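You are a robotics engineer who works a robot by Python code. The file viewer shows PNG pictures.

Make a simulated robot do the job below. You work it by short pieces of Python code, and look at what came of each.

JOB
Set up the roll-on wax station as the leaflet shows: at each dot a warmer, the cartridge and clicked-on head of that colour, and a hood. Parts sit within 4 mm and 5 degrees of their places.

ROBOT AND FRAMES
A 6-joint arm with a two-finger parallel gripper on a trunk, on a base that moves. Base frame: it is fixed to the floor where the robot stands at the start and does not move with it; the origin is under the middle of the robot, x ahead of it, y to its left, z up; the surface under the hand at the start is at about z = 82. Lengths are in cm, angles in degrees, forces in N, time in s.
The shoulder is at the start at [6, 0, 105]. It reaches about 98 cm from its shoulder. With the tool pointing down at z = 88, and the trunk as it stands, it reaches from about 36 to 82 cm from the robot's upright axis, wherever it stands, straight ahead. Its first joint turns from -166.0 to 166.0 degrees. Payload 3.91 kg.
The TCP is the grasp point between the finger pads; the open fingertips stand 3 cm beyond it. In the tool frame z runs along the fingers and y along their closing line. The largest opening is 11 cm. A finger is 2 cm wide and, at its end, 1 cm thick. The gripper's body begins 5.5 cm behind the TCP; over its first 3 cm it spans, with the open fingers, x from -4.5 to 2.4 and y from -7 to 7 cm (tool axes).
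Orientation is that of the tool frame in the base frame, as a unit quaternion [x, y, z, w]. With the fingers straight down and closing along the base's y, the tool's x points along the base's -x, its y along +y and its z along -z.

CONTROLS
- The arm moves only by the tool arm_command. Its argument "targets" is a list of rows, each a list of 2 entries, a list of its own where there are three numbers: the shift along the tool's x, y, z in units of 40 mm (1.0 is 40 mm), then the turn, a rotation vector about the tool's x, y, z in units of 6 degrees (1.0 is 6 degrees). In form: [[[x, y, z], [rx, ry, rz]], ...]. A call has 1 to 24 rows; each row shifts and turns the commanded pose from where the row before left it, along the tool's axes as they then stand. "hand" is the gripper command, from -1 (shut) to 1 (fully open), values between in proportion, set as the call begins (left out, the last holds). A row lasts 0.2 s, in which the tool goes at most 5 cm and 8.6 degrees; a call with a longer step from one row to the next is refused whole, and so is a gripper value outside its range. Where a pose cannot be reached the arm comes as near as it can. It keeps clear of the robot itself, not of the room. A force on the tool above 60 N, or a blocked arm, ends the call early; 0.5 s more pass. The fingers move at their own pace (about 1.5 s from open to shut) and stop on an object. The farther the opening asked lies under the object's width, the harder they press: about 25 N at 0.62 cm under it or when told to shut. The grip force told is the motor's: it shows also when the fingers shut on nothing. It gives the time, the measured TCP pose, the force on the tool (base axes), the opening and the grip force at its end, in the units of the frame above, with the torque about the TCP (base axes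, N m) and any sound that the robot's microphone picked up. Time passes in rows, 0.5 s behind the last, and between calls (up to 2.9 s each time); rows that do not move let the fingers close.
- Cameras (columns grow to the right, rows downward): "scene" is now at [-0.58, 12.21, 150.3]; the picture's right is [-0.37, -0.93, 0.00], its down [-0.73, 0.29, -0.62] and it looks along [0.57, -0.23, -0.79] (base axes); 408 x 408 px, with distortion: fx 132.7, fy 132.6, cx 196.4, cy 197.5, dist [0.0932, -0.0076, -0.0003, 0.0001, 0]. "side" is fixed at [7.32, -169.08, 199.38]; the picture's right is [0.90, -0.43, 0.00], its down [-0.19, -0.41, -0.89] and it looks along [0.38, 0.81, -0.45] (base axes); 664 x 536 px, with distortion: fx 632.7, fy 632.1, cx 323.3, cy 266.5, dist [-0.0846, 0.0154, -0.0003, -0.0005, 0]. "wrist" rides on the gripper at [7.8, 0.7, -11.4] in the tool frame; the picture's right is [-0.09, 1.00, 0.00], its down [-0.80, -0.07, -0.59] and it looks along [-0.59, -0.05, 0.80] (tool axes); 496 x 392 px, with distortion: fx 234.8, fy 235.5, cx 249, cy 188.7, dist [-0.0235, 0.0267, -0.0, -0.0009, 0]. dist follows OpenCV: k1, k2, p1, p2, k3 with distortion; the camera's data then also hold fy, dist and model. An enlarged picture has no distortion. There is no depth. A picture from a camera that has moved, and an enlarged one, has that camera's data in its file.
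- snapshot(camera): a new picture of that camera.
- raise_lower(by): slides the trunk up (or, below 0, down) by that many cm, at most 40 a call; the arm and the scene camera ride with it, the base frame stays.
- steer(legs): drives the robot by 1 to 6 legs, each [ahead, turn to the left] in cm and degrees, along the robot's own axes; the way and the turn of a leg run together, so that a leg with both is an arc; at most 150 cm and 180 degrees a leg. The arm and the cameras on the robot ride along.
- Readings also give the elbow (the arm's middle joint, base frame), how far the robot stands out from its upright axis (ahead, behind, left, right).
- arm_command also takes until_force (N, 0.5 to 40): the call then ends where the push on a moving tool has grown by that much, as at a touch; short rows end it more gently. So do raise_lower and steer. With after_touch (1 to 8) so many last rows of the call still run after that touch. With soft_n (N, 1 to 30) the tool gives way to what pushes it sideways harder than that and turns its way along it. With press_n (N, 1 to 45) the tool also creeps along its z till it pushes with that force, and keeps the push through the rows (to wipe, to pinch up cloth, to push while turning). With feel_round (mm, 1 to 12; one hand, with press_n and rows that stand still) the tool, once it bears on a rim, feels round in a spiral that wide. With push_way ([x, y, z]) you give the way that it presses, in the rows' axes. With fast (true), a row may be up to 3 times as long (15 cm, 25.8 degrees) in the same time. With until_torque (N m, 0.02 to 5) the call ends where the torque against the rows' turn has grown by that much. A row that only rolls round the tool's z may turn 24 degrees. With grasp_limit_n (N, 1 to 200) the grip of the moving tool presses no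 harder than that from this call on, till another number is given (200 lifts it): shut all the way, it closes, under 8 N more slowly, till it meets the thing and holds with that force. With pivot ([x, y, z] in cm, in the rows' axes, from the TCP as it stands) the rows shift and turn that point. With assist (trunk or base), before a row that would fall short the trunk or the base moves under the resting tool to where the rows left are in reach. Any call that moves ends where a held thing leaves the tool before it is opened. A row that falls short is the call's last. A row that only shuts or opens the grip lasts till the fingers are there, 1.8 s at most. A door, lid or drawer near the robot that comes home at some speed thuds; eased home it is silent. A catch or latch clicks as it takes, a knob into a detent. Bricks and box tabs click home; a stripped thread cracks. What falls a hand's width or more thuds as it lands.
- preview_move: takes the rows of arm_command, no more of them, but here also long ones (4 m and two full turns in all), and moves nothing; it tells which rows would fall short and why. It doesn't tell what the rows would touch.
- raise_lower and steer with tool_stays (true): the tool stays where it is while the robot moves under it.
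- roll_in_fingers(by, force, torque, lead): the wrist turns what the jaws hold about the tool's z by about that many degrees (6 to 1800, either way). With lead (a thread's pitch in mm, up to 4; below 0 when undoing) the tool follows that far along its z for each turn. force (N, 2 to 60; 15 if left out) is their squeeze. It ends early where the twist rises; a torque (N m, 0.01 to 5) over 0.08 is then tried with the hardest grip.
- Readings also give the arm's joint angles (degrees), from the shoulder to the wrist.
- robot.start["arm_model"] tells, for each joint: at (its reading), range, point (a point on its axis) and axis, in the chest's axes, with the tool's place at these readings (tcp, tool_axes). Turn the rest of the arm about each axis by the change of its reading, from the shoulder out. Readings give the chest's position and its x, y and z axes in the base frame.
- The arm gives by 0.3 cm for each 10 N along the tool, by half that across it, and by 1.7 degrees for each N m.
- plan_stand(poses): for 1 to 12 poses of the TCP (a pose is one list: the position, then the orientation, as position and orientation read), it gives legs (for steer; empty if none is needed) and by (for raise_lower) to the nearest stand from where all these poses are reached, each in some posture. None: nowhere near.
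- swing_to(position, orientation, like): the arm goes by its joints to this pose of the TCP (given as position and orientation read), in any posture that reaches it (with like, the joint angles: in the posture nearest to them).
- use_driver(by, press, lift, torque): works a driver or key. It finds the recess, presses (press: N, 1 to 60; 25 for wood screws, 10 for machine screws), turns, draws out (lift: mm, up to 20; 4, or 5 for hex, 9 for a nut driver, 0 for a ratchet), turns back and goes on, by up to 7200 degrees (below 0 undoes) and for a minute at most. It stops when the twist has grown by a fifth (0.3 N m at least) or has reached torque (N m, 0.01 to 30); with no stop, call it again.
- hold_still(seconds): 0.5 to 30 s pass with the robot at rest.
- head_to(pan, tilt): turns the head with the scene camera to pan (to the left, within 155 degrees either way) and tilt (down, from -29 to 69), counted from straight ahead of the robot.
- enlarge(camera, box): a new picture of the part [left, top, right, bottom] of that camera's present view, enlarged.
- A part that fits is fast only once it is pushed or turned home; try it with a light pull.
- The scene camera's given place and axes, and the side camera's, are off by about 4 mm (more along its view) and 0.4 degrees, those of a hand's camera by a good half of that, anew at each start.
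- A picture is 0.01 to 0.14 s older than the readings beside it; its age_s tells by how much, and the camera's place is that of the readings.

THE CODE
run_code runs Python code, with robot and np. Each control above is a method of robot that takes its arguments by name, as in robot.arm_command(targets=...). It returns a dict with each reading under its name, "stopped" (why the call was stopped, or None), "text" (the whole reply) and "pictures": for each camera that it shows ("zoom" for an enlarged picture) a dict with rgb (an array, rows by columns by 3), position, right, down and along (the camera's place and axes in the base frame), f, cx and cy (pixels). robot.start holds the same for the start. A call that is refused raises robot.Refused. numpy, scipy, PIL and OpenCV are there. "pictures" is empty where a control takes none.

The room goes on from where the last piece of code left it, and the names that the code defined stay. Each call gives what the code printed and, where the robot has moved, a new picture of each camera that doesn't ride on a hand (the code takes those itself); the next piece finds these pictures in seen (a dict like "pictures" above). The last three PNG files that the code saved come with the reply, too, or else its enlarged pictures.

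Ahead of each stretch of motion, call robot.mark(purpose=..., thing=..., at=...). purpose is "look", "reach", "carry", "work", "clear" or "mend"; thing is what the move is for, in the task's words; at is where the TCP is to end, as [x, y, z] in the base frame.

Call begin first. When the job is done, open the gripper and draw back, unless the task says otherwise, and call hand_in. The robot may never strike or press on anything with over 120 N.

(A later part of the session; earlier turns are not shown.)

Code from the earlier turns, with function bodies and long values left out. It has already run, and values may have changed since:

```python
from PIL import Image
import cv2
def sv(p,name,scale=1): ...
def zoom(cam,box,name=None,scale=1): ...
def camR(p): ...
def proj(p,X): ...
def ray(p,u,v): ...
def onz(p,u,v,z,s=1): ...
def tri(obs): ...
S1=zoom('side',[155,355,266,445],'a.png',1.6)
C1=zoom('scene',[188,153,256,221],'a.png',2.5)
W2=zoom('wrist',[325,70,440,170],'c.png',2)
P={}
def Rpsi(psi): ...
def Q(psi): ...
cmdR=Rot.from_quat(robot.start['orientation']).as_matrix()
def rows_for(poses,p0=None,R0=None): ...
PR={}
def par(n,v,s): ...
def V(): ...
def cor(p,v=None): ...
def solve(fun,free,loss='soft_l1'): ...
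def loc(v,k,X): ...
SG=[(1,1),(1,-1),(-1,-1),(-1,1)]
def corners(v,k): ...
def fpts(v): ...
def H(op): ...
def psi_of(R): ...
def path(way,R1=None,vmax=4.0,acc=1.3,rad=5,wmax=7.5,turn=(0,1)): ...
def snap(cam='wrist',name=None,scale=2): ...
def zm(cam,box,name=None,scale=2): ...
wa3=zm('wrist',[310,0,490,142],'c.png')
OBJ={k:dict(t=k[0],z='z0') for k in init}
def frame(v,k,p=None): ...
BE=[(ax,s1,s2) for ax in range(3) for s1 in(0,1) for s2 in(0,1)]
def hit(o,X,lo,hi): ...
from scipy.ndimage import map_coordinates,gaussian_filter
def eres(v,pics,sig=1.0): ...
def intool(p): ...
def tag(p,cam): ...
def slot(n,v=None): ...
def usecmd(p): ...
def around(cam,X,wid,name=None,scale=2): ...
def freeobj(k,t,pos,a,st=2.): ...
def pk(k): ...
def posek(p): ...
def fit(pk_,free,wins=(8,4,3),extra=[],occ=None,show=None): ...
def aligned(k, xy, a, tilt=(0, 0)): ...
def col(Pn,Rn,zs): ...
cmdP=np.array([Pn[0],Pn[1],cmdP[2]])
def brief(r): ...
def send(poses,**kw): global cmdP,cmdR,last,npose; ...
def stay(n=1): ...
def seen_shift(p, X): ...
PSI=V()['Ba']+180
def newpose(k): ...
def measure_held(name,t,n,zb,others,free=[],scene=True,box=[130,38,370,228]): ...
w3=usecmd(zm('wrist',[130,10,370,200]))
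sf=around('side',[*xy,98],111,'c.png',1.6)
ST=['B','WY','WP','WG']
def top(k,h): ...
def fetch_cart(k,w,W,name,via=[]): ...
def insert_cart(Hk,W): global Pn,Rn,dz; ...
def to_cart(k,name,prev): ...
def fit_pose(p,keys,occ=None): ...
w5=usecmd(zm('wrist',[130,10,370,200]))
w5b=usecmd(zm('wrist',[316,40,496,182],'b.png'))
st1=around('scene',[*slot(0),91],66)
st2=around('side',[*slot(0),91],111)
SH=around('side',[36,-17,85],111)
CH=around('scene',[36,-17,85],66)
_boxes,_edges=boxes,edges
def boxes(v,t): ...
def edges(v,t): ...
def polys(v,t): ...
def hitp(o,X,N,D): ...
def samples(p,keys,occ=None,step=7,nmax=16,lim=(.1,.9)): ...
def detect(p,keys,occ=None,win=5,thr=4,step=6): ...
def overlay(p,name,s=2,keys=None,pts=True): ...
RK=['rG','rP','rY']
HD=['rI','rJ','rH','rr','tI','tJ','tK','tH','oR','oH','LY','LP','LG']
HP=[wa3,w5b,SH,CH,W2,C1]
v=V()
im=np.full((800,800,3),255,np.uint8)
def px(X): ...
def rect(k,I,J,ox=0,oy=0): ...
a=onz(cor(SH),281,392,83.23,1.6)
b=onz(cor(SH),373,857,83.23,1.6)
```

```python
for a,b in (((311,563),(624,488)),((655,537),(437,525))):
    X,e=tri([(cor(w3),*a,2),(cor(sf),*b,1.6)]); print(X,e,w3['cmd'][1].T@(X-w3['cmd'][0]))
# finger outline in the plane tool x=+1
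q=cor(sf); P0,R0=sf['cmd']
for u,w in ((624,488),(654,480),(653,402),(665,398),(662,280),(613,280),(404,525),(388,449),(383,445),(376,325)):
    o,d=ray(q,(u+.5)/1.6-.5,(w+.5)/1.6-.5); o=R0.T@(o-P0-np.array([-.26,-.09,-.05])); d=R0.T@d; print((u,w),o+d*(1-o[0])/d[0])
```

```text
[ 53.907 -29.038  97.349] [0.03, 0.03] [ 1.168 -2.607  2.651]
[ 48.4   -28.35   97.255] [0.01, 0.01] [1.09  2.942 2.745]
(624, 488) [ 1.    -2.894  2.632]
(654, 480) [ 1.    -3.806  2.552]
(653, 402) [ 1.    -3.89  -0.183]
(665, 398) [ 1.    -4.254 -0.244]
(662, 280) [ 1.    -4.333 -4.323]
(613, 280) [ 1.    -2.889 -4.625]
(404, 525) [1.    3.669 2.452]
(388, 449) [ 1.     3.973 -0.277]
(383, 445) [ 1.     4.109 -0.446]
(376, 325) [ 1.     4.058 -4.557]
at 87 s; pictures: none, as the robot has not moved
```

```python
v=V()
def to_head(k,name,prev,op,zup,zh=91.5,off=(0,0),opened=False):
    v=V()
    if not opened:
        robot.mark(purpose='clear',thing=prev,at=[cmdP[0],cmdP[1],zup])
        send(stay(),hand=H(op))
    xy=list(loc(v,k,[*off,0])[0][:2]+[.1,.05])
    ps=path([[cmdP[0],cmdP[1],zup],[cmdP[0]*.5+xy[0]*.5,-7,zup],[*xy,zh+5],[*xy,zh]],Rpsi(v[k+'a']+180),rad=3,turn=(.15,.9))
    pv=robot.preview_move(targets=rows_for(ps))['text']; assert 'every row' in pv,pv
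    robot.mark(purpose='reach',thing=name,at=[*xy,87.45])
    send(ps)
to_head('rY','yellow head','green cartridge',4.0,103)
w6=usecmd(zm('wrist',[160,60,340,202]))
fit_pose(w6,['rY','rP']); print(seen_shift(w6,[v['rYx'],v['rYy'],85])); overlay(w6,'a.png')
st1=around('scene',[*slot(0),92],66); st2=around('side',[*slot(0),92],111)
freeobj('CG','c',[*top('WG',5)[:2],85.04],PSI-180,.4); ST.append('CG')
fit([(st1,ST),(st2,ST)],sum([pk(k) for k in ST],[]),wins=(4,3)); overlay(st1,'b.png'); overlay(st2,'c.png',1.6)
```

```text
t 87.7 pos [39.06, 1.47, 97.36] cmd [39.183  1.454 97.38 ] rot err [ 0.23  0.07 -0.32] F [-0.9, 0.3, 0.7] T [0.02, 0.0, -0.02] open 4.04 grip 0.1 chest z 104.87 | stopped: None {'mean force': [0.02, 0.51, 0.23]}
t 90.5 pos [30.65, -21.8, 91.62] cmd [ 30.635 -21.67   91.5  ] rot err [-0.03 -0.16 -0.1 ] F [-1.1, 0.2, -1.0] T [0.03, -0.03, 0.04] open 4.04 grip 0.0 chest z 104.87 | stopped: None {}
score 138.6 of 161 {'p37t0': 0.08, 'p37t1': -0.08, 'p37t2': -0.15, 'p37r0': -0.09, 'p37r1': 0.04, 'p37r2': -0.03}
[ 30.673 -21.656  84.911]
n [216, 12] med [0.13, 0.22]
{'Bx': (40.58, 0.04), 'By': (9.18, 0.02), 'Ba': (80.0, 0.2), 'WYx': (41.71, 0.06), 'WYy': (17.04, 0.03), 'WYz': (83.66, 0.02), 'WYa': (81.39, 0.7), 'WYu': (0.12, 0.22), 'WYv': (0.0, 0.29), 'WPx': (40.5, 0.06), 'WPy': (9.24, 0.03), 'WPz': (83.66, 0.02), 'WPa': (81.14, 0.54), 'WPu': (0.11, 0.21), 'WPv': (-0.01, 0.3), 'WGx': (39.07, 0.06), 'WGy': (1.26, 0.03), 'WGz': (83.66, 0.02), 'WGa': (80.81, 0.56), 'WGu': (0.08, 0.22), 'WGv': (-0.04, 0.29), 'CYx': (41.68, 0.08), 'CYy': (17.1, 0.08), 'CYz': (85.03, 0.03), 'CYa': (80.93, 0.77), 'CYu': (-0.0, 0.39), 'CYv': (0.05, 0.39), 'CPx': (40.83, 0.36), 'CPy': (9.26, 0.08), 'CPz': (84.74, 0.44), 'CPa': (81.07, 1.1), 'CPu': (0.01, 0.39), 'CPv': (0.01, 0.4), 'CGx':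 (39.23, 0.37), 'CGy': (1.23, 0.14), 'CGz': (84.78, 0.49), 'CGa': (81.74, 1.12), 'CGu': (-0.02, 0.39), 'CGv': (0.01, 0.4)}
at 91 s; pictures: scene, side, a.png, b.png, c.png
```

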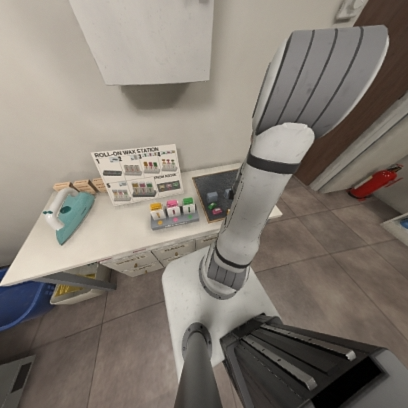

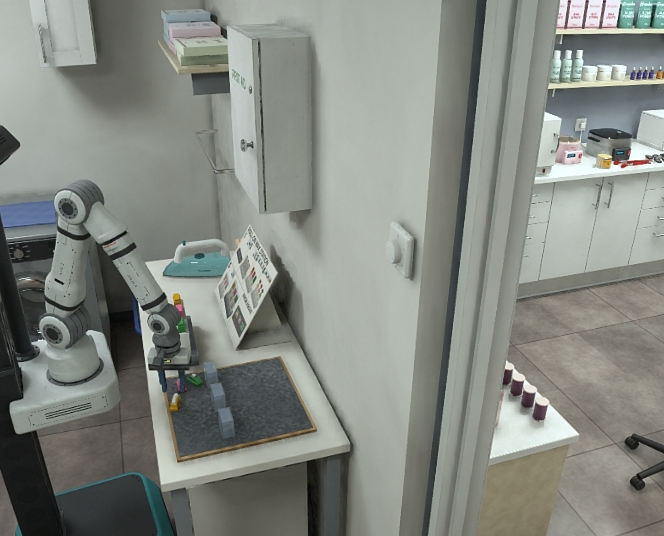

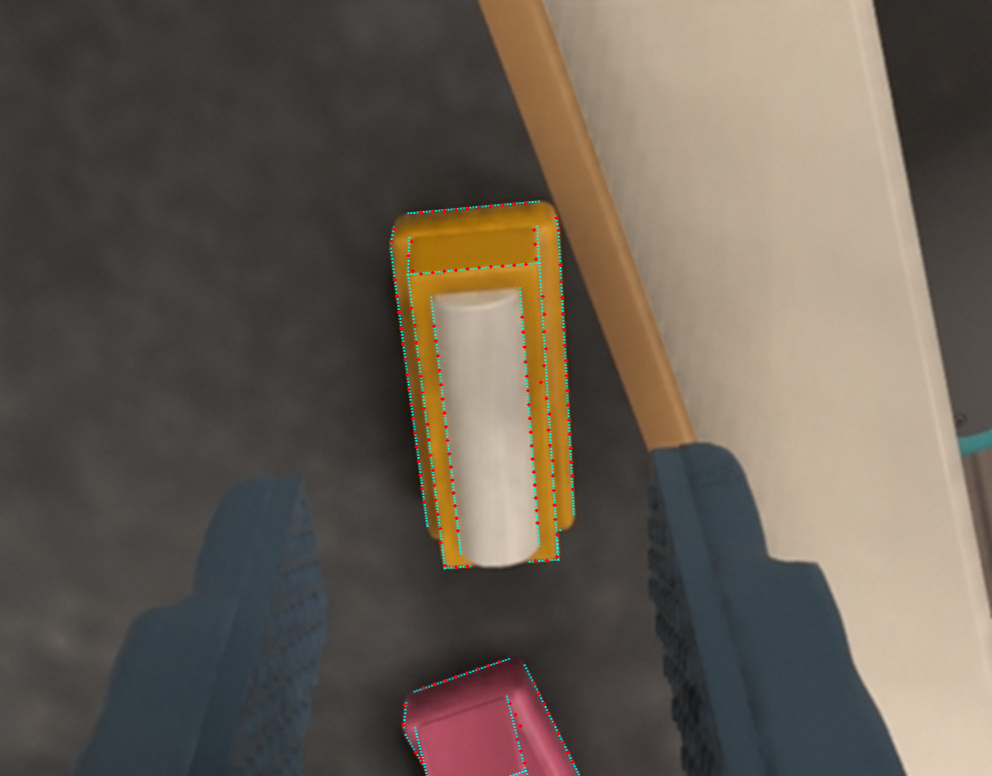

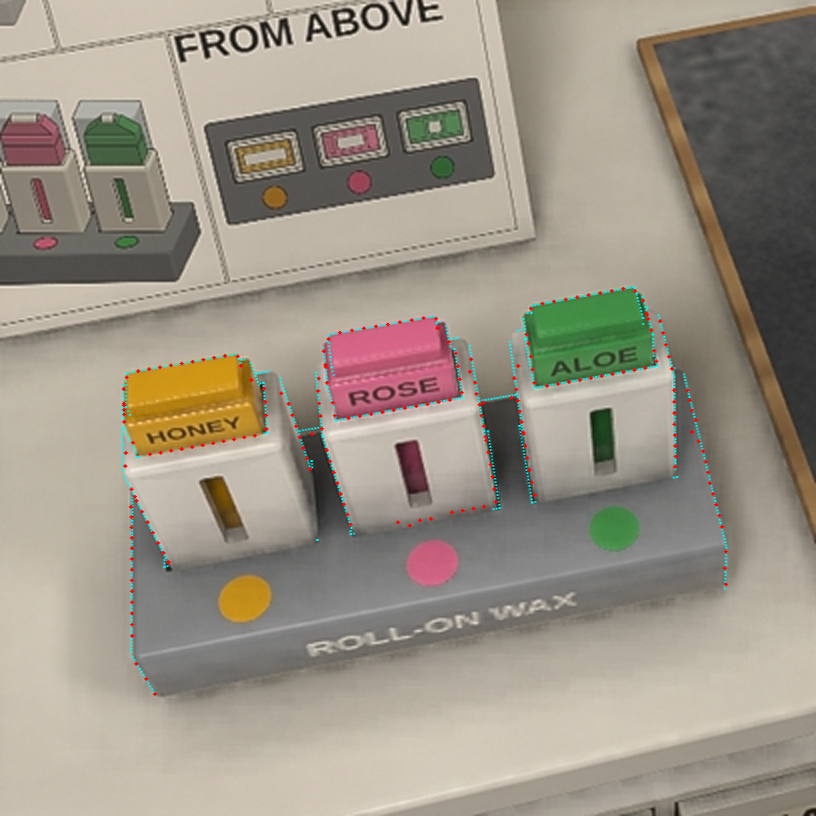

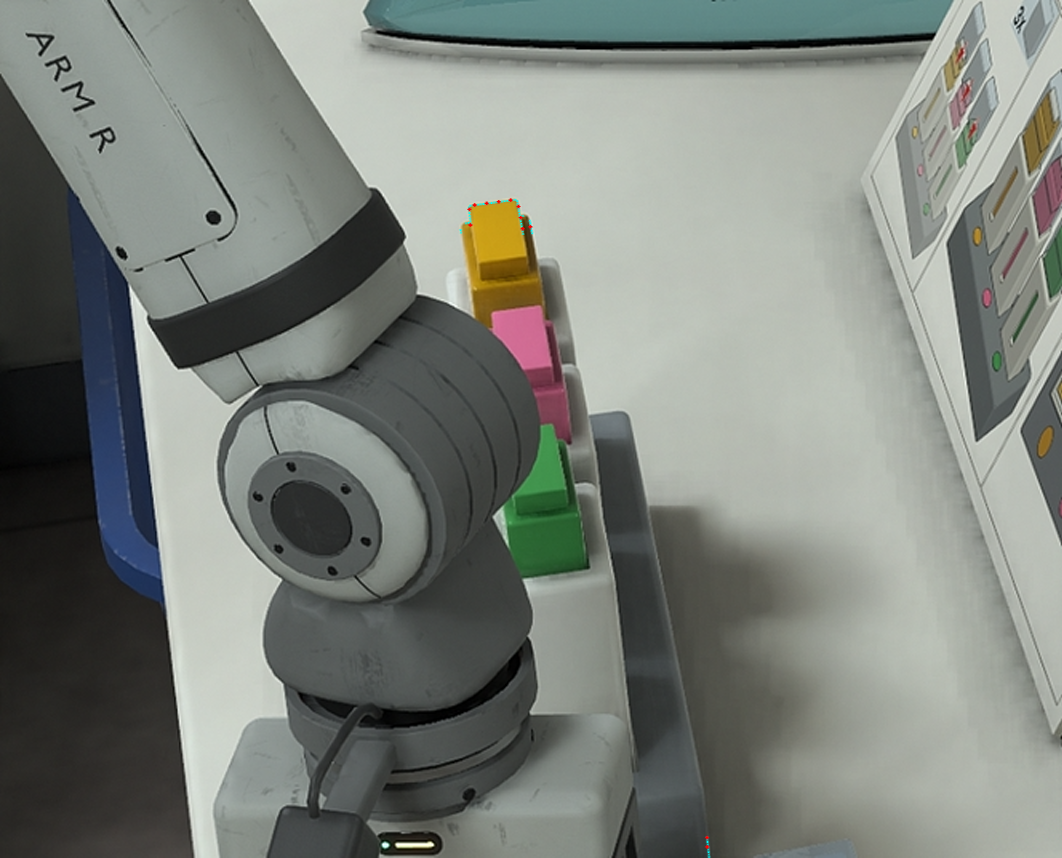

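```python
par('Bx',40.461,.02);par('By',9.211,.02);par('Ba',80.82,.05)
for c in 'YPG': par('C'+c+'z',85.04,.02); PR['C'+c+'a'][1:]=[80.9,.7]; PR['W'+c+'a'][1:]=[80.9,.5]
_samples=samples
def samples(p,keys,*a,**kw):
    for s in _samples(p,keys,*a,**kw):
        if s[0] in('B','WY','WP','WG') and s[1]>=12: continue   # rims are now filled
        yield s
fit([(st1,ST),(st2,ST)],sum([pk(k) for k in ST[1:]],[]),wins=(3,3),show=['CYx','CYy','CPx','CPy','CGx','CGy'])
def grip_head(k,w,off=(0,0),z=87.42):
    v=V(); X=loc(v,k,[*off,85])[0]; g=seen_shift(w,X); g[2]+=z-85; print('grip at',g)
    r=send(path([g],vmax=1.5,acc=.8),until_force=4)
    assert not r['stopped']
    return send(stay(),hand=-1)
r=grip_head('rY',w6)
w=usecmd(zm('wrist',[160,80,340,222],'a.png')); s_=around('side',[*cmdP[:2],86],111,'b.png',1.6)
```

```text
n [151, 12] med [0.15, 0.26]
{'CYx': (41.67, 0.08), 'CYy': (17.09, 0.07), 'CPx': (40.6, 0.08), 'CPy': (9.27, 0.08), 'CGx': (39.03, 0.08), 'CGy': (1.27, 0.08)}
grip at [ 30.673 -21.656  87.331]
t 92.8 pos [30.52, -21.66, 87.38] cmd [ 30.673 -21.656  87.331] rot err [-0.1  -0.06 -0.2 ] F [0.3, -0.9, 0.4] T [0.0, 0.03, 0.01] open 4.04 grip 0.1 chest z 104.87 | stopped: None {}
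t 93.8 pos [30.53, -21.65, 87.37] cmd [ 30.673 -21.656  87.331] rot err [-0.1  -0.06 -0.2 ] F [0.4, -0.7, 0.8] T [-0.03, -0.02, 0.0] open 1.7 grip 25.0 chest z 104.87 | stopped: None {'mean force': [0.01, 0.15, -0.02]}
at 94 s; pictures: scene, side, a.png, b.png
```

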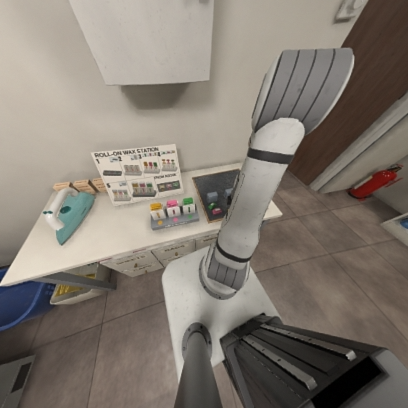

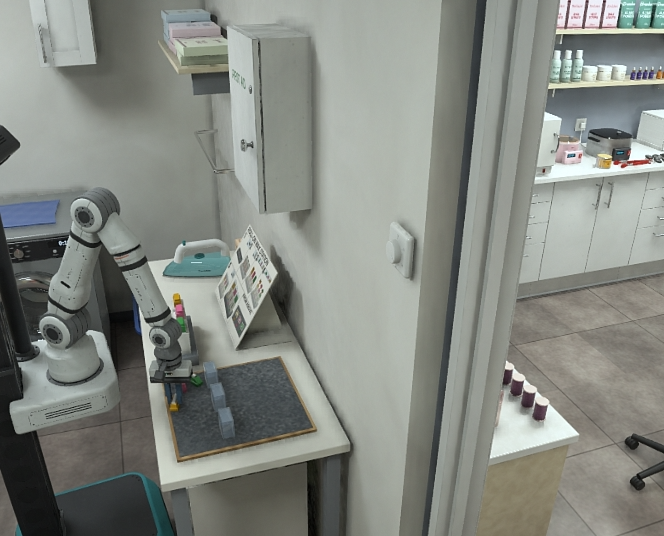

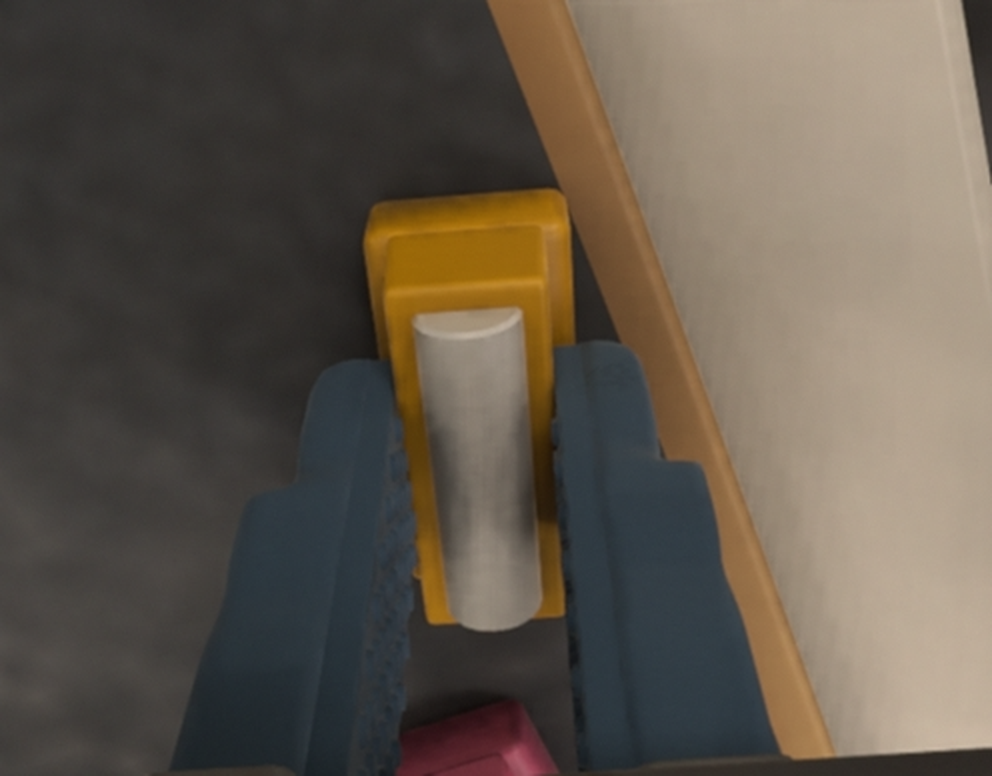

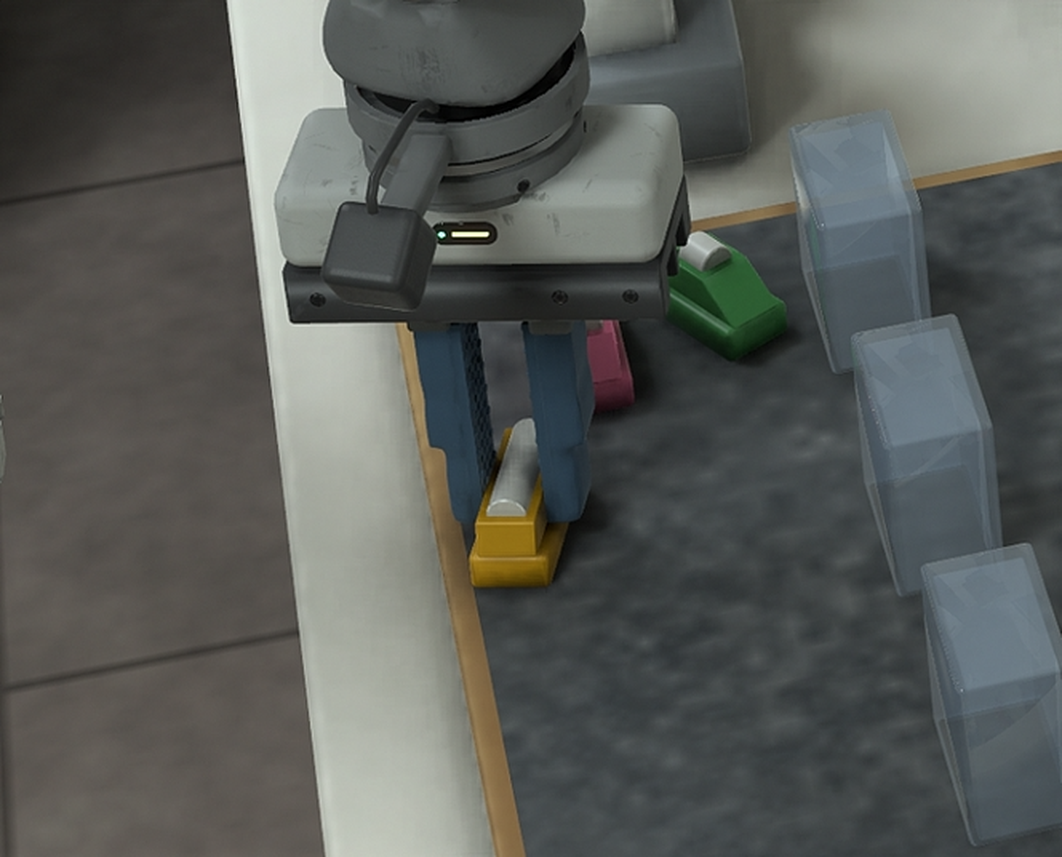

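```python
def carry_head(c,name):
    t=top('C'+c,11.96)
    ps=path([[cmdP[0],cmdP[1],cmdP[2]+7],[(cmdP[0]*2+t[0])/3,-9.5,104],[t[0],t[1],104],[t[0],t[1],101.9]],Rpsi(PSI),rad=4,turn=(.25,.9))
    pv=robot.preview_move(targets=rows_for(ps))['text']; assert 'every row' in pv,pv
    robot.mark(purpose='carry',thing=name,at=[t[0],t[1],100.4])
    send(ps)
carry_head('Y','yellow head')
m7=measure_held('H7','rY',1,97.8,ST,free=['CY','WY'],box=[150,60,350,218]); print(top('CY',11.96))
```

```text
t 97.2 pos [41.79, 17.08, 101.92] cmd [ 41.683  17.099 101.9  ] rot err [-0.16  0.01 -0.31] F [-0.4, -0.1, -0.5] T [-0.04, -0.04, 0.01] open 1.7 grip 24.5 chest z 104.87 | stopped: None {}
n [164, 162, 120] med [0.19, 0.4, 0.2]
{'H7x': (41.75, 0.01), 'H7y': (16.84, 0.01), 'H7z': (97.9, 0.02), 'H7a': (80.32, 0.19), 'H7u': (-0.74, 0.24), 'H7v': (0.35, 0.32), 'p40t0': (-0.01, 0.03), 'p40t1': (-0.01, 0.03), 'p40t2': (-0.15, 0.03), 'p40r0': (0.31, 0.08), 'p40r1': (-0.09, 0.09), 'p40r2': (0.04, 0.11), 'CYx': (41.78, 0.07), 'CYy': (17.06, 0.08), 'CYz': (85.04, 0.02), 'CYa': (80.75, 0.42), 'CYu': (-0.09, 0.4), 'CYv': (-0.16, 0.4), 'WYx': (41.77, 0.02), 'WYy': (17.04, 0.03), 'WYz': (83.66, 0.02), 'WYa': (80.78, 0.19), 'WYu': (0.1, 0.23), 'WYv': (-0.15, 0.13)}
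[41.747 17.077 96.999]
at 97 s; pictures: scene, side, a.png, b.png, c.png
```

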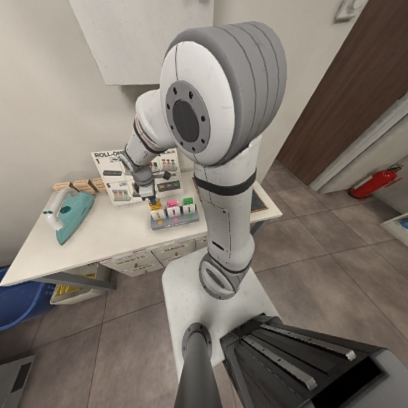

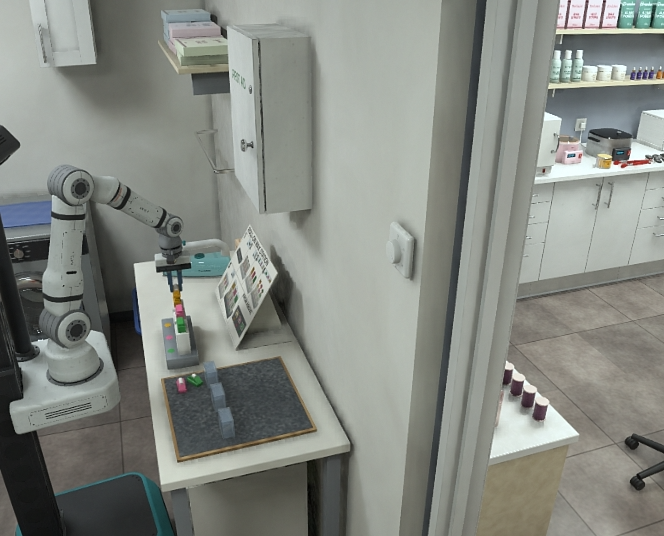

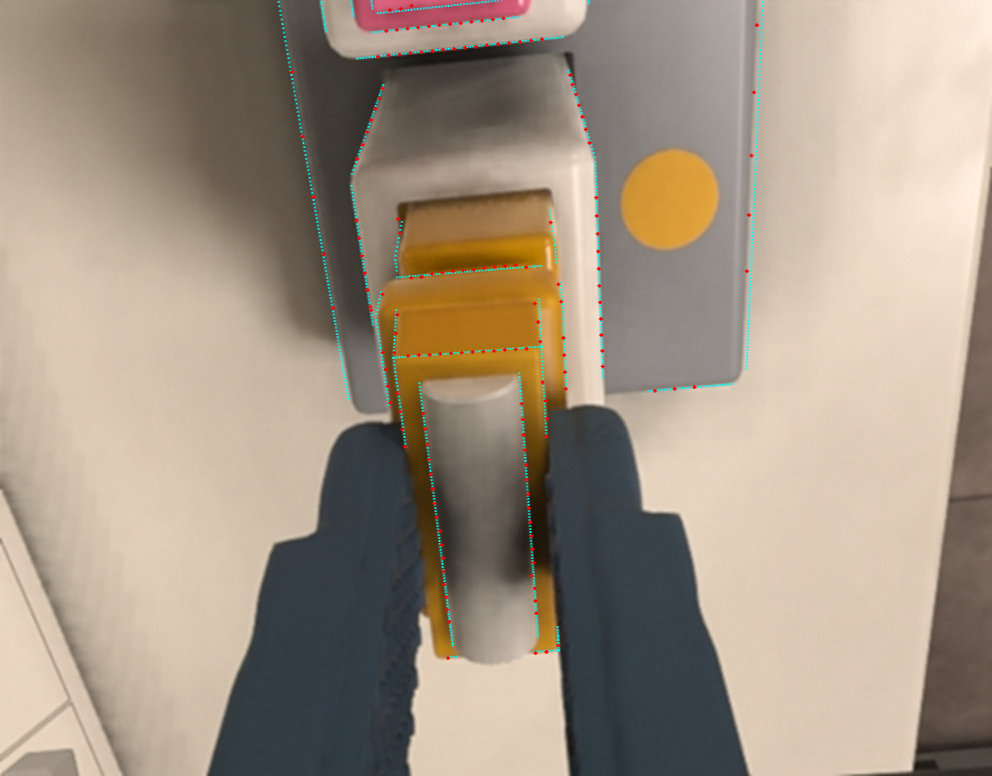

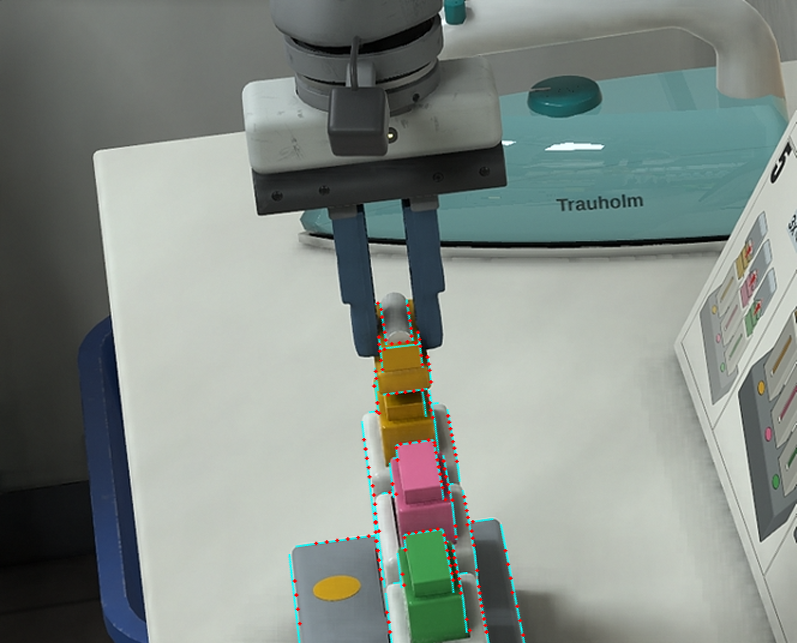

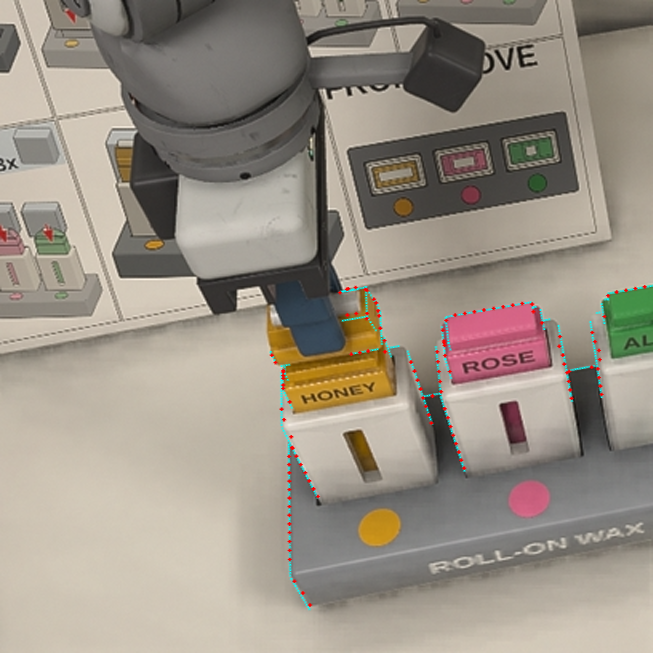

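```python
PR['H7u'][0]*=.5; PR['H7v'][0]*=.5
Pn,Rn,dz=aligned('H7',[41.72,17.085],80.85)
r=send(col(Pn,Rn,np.array([97.5,97.2,96.9,96.6,96.3,96.1,95.9])+dz),until_force=7)
print('head bottom',r['position'][2]-dz,'(home 96.2)'); print(r['text'])
sb=around('side',[*slot(1),97],70,'a.png',1.4); cb=around('scene',[*slot(1),97],50,'b.png')
```

```text
shift [-0.045  0.222  0.001] turn [ 0.369 -0.173  0.527] tcp above bottom 3.9965830955544135
t 98.9 pos [41.71, 17.33, 100.8] cmd [ 41.638  17.321 100.8  ] rot err [-0.22 -0.   -0.26] F [0.1, -0.3, -1.7] T [0.0, -0.01, 0.01] open 1.7 grip 24.8 chest z 104.86 | stopped: stopped in row 6: the force on the tool changed by as much as was asked; the commanded pose now lies on the row's line, as far along as the tool got {}
head bottom 96.80341690444558 (home 96.2)
clock: 98.9
position: [41.71, 17.33, 100.8]
orientation: [-0.65, 0.76, 0.0, 0.002]
ft_force: [0.1, -0.3, -1.7]
ft_torque: [0.0, -0.01, 0.01]
opening: 1.7
finger_force: 24.8
joint angles: [-25.8, 9.1, 0.0, 124.2, 0.2, 46.5, -55.4]
elbow: [14.78, 4.36, 143.83]
joints allow a turn about the tool's z of: [220.0, -110.0]
trunk travel left (down, up): [-47.5, 13.5]
robot x, y, heading: [0.21, -0.13, -0.1]
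stands out: [47.6, 26.0, 26.3, 26.3]
chest position: [-0.13, -0.01, 104.86]
chest axes: [[1.0, 0.0001, -0.0001], [-0.0001, 1.0, -0.0001], [0.0001, 0.0001, 1.0]]
head pan, tilt: [-21.5, 51.9]
stopped in row 6: the force on the tool changed by as much as was asked; the commanded pose now lies on the row's line, as far along as the tool got
at 99 s; pictures: scene, side, a.png, b.png
```

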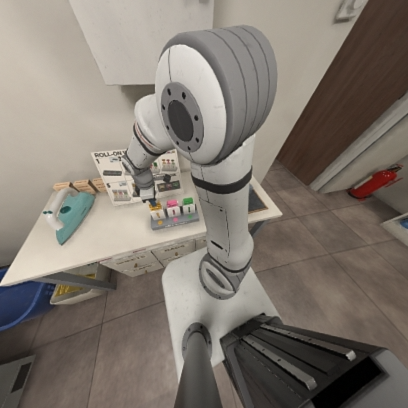

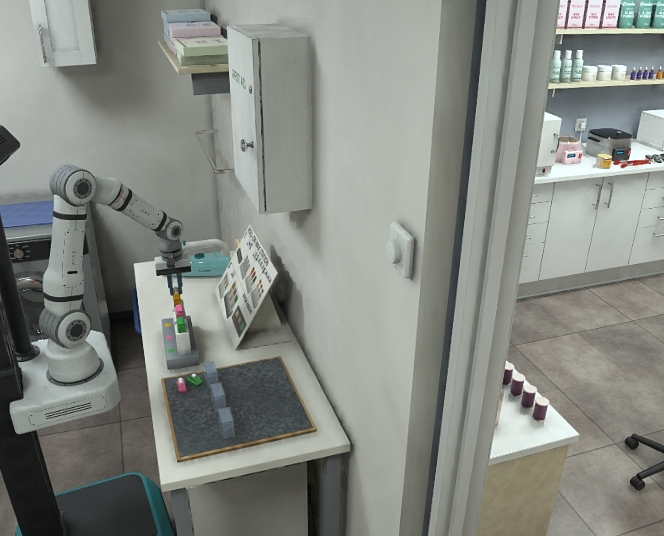

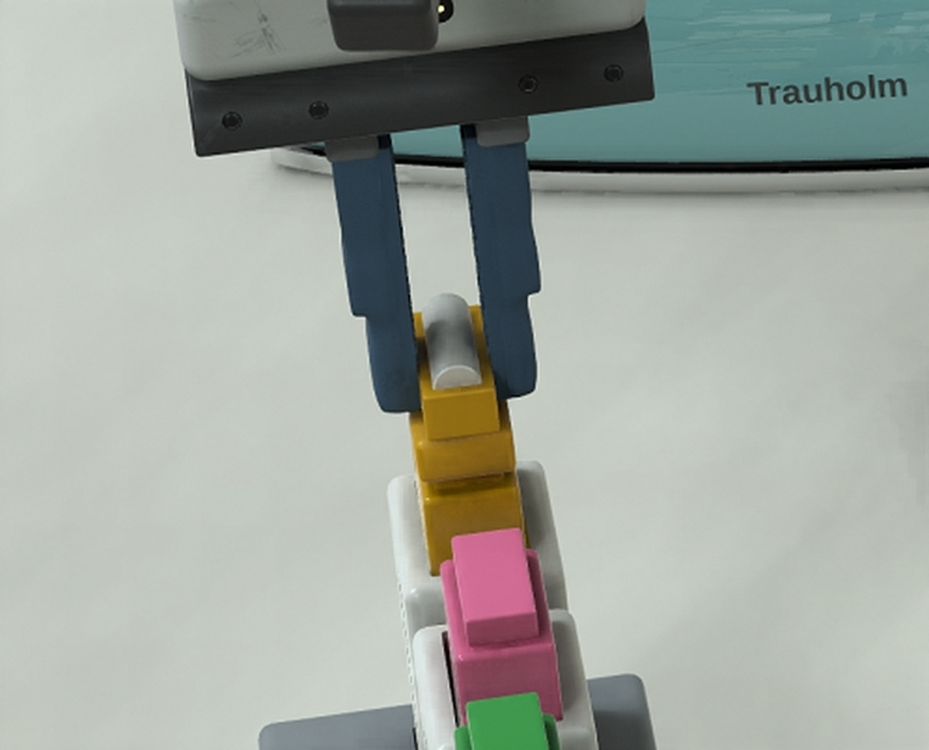

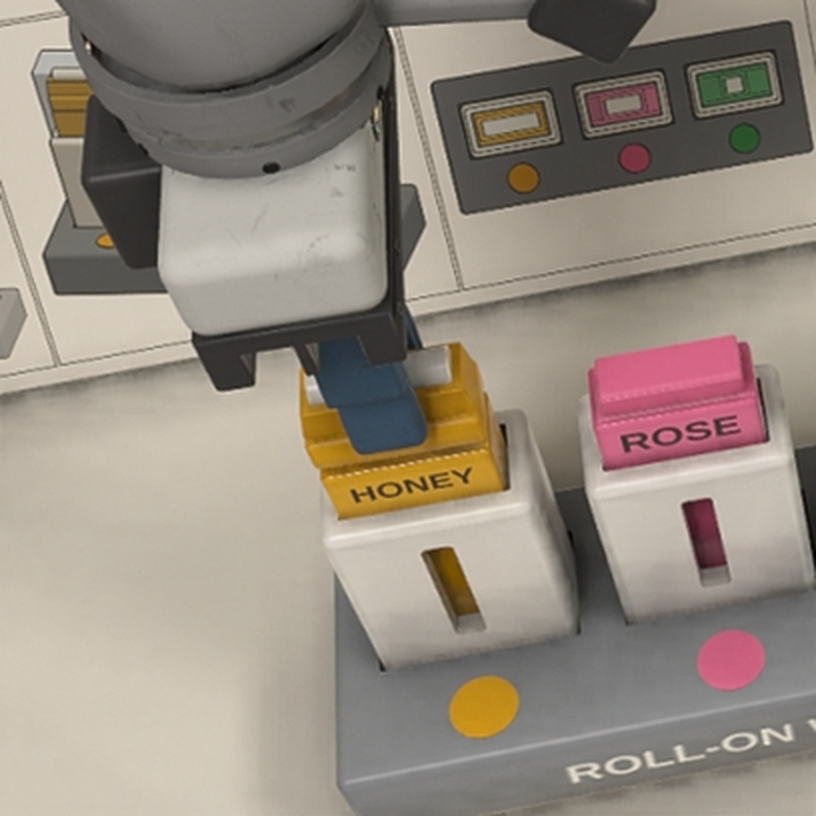

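```python
m8=measure_held('H8','rY',1,96.8,ST,free=['CY','WY'],box=[150,60,350,218]); print(top('CY',11.96))
```

```text
n [151, 151, 110] med [0.17, 0.44, 0.14]
{'H8x': (41.69, 0.01), 'H8y': (17.2, 0.02), 'H8z': (96.69, 0.03), 'H8a': (80.92, 0.19), 'H8u': (0.41, 0.29), 'H8v': (0.09, 0.32), 'p41t0': (0.03, 0.03), 'p41t1': (-0.05, 0.03), 'p41t2': (-0.06, 0.03), 'p41r0': (0.2, 0.09), 'p41r1': (-0.04, 0.1), 'p41r2': (0.06, 0.11), 'CYx': (41.68, 0.07), 'CYy': (16.8, 0.08), 'CYz': (85.04, 0.02), 'CYa': (80.63, 0.66), 'CYu': (-0.06, 0.4), 'CYv': (-0.1, 0.37), 'WYx': (41.74, 0.02), 'WYy': (17.11, 0.03), 'WYz': (83.67, 0.02), 'WYa': (80.83, 0.19), 'WYu': (0.04, 0.22), 'WYv': (-0.1, 0.13)}
[41.656 16.807 96.999]
at 99 s; pictures: a.png, b.png, c.png
```

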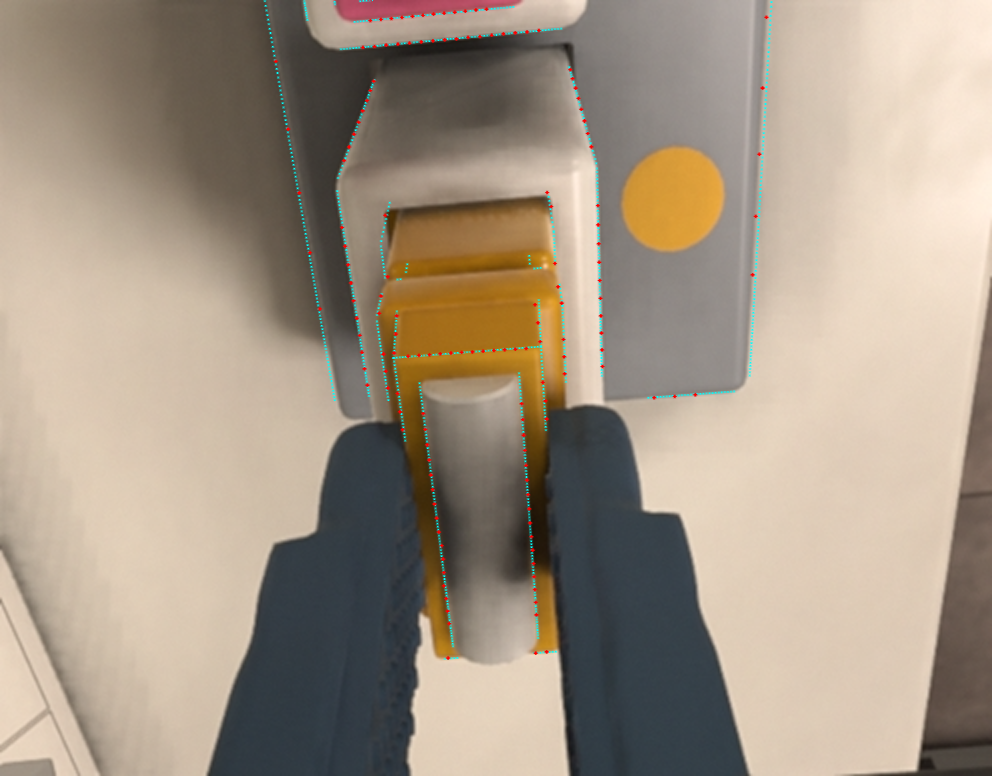

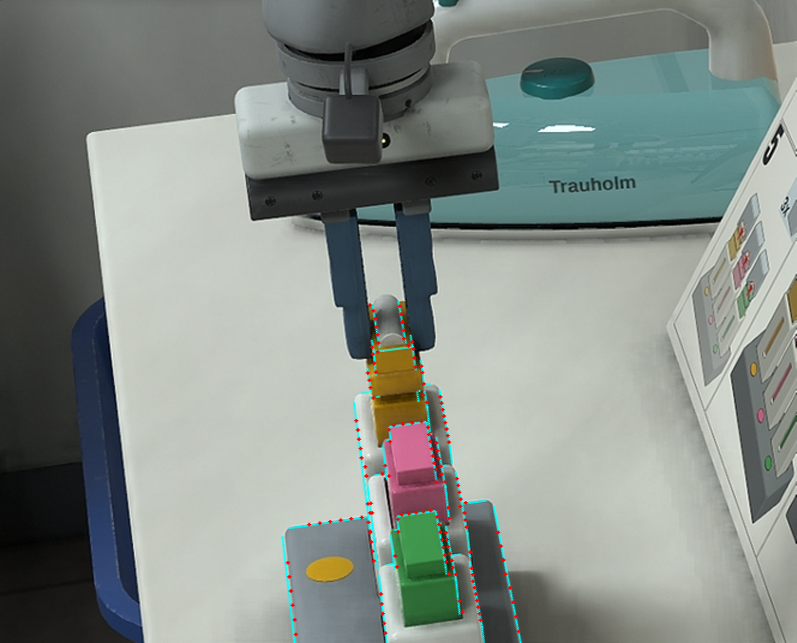

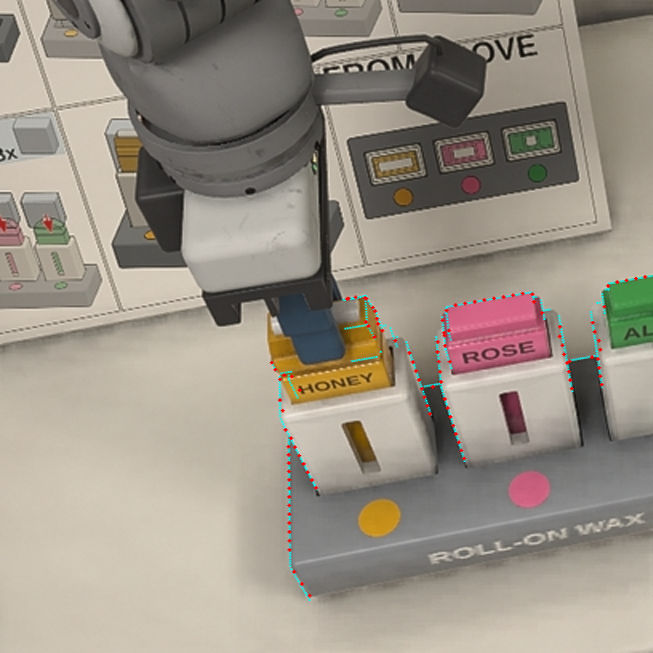

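```python
par('CYx',41.72,.05);par('CYy',17.13,.05)
Pn=Pn+np.array([0,-.08,0])
robot.mark(purpose='work',thing='yellow head',at=[Pn[0],Pn[1],96.2+dz])
r=send(col(Pn,Rn,cmdP[2]-np.arange(1,11)*.17),until_force=25)
print('head bottom',r['position'][2]-dz,'(home 96.2)'); print(r['text'].split('head pan')[1])
sb=around('side',[*slot(1),97],70,'a.png',1.4); cb=around('scene',[*slot(1),97],50,'b.png'); w=usecmd(zm('wrist',[150,60,350,218],'c.png'))
```

```text
t 101.5 pos [41.68, 17.2, 100.33] cmd [ 41.638  17.241 100.331] rot err [-0.08 -0.34 -0.27] F [0.2, 0.1, 1.3] T [-0.04, 0.0, 0.03] open 1.7 grip 25.4 chest z 104.86 | stopped: stopped in row 10: the force on the tool changed by as much as was asked; the commanded pose now lies on the row's line, as far along as the tool got {'heard': 'snap'}
head bottom 96.33341690444558 (home 96.2)
, tilt: [-21.5, 51.9]
heard: snap
stopped in row 10: the force on the tool changed by as much as was asked; the commanded pose now lies on the row's line, as far along as the tool got
at 101 s; pictures: scene, side, a.png, b.png, c.png
```

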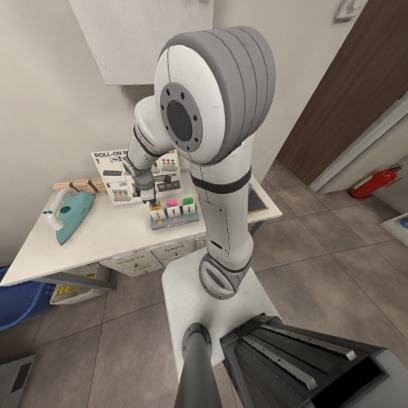

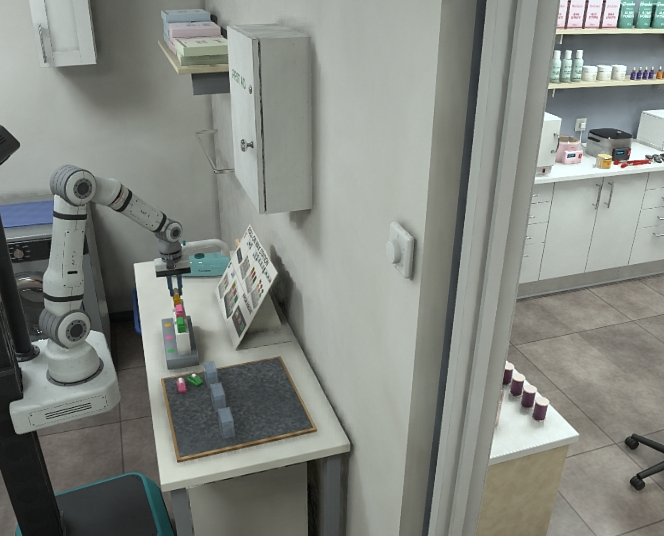

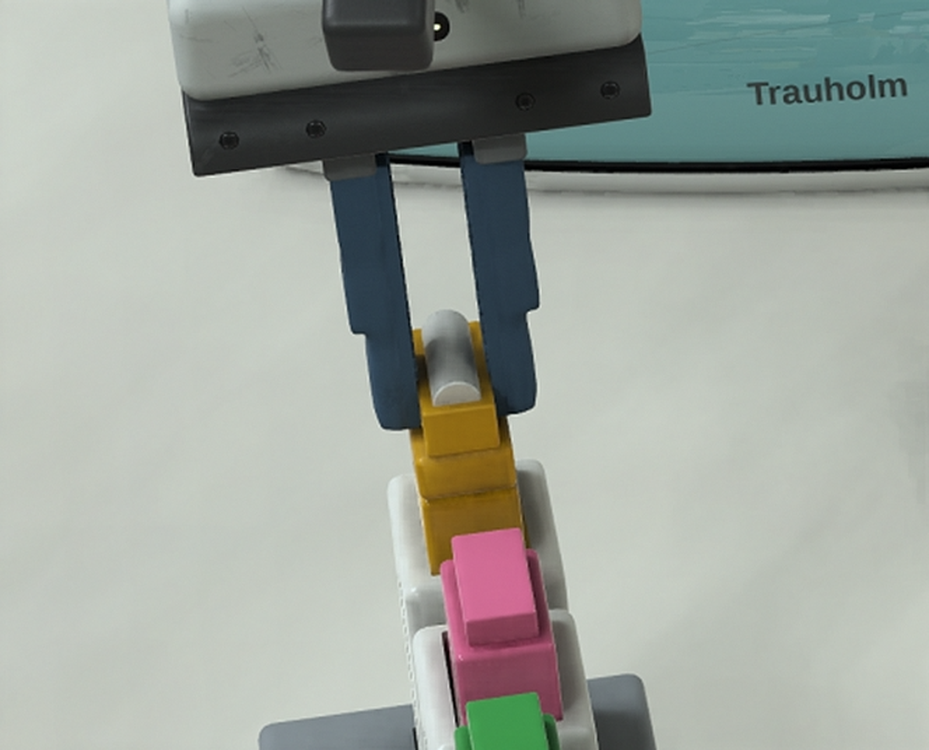

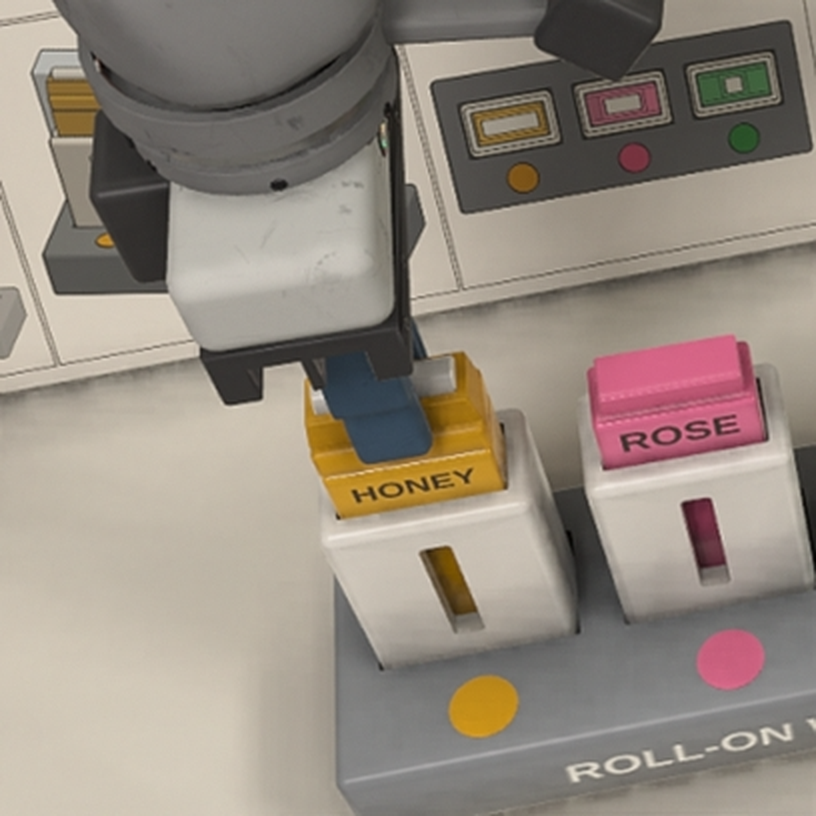

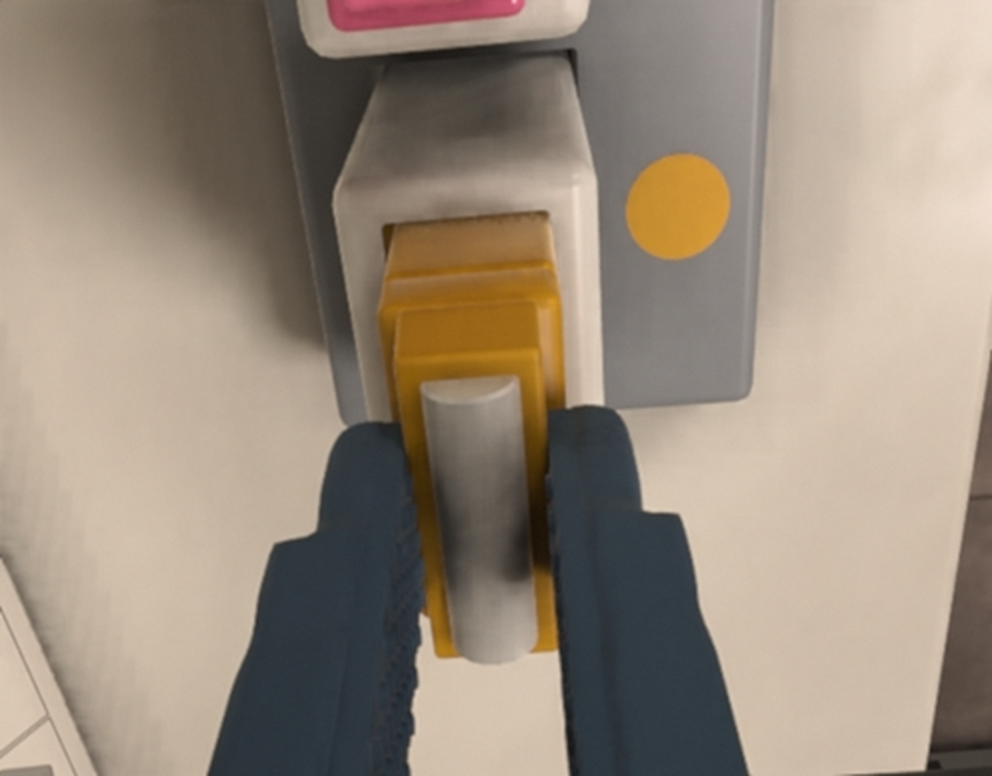

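```python
def pull_test(n,name):
    global zhome
    zhome=cmdP[2]; a=around('scene',[*slot(n),97],50); a2=around('side',[*slot(n),97],70); a3=usecmd(zm('wrist',[150,60,350,218]))
    robot.mark(purpose='work',thing=name,at=[cmdP[0],cmdP[1],zhome+.6])
    send(col(cmdP,cmdR,[zhome+.3,zhome+.6]))
    b=around('scene',[*slot(n),97],50); b2=around('side',[*slot(n),97],70); b3=usecmd(zm('wrist',[150,60,350,218]))
    Image.fromarray(np.hstack([a['rgb'][100:350,100:310],b['rgb'][100:350,100:310]])).resize((1260,750),Image.LANCZOS).save('a.png')
    Image.fromarray(np.hstack([a2['rgb'][120:512,220:440],b2['rgb'][120:512,220:440],a3['rgb'][:,140:340],b3['rgb'][:,140:340]])).resize((1470,686),Image.LANCZOS).save('b.png')
pull_test(1,'yellow head')
```

```text
t 102.4 pos [41.67, 17.21, 100.8] cmd [ 41.638  17.241 100.931] rot err [-0.07 -0.18 -0.27] F [0.0, -0.4, -0.1] T [-0.01, 0.01, -0.02] open 1.69 grip 24.8 chest z 104.87 | stopped: None {}
Traceback (most recent call last):
  File "code40", line 10, in <module>
    pull_test(1,'yellow head')
    ~~~~~~~~~^^^^^^^^^^^^^^^^^
  File "code40", line 9, in pull_test
    Image.fromarray(np.hstack([a2['rgb'][120:512,220:440],b2['rgb'][120:512,220:440],a3['rgb'][:,140:340],b3['rgb'][:,140:340]])).resize((1470,686),Image.LANCZOS).save('b.png')
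                    ~~~~~~~~~^^^^^^^^^^^^^^^^^^^^^^^^^^^^^^^^^^^^^^^^^^^^^^^^^^^^^^^^^^^^^^^^^^^^^^^^^^^^^^^^^^^^^^^^^^^^^^^^^^^
ValueError: all the input array dimensions except for the concatenation axis must match exactly, but along dimension 0, the array at index 0 has size 392 and the array at index 2 has size 388
at 102 s; pictures: scene, side, a.png
```

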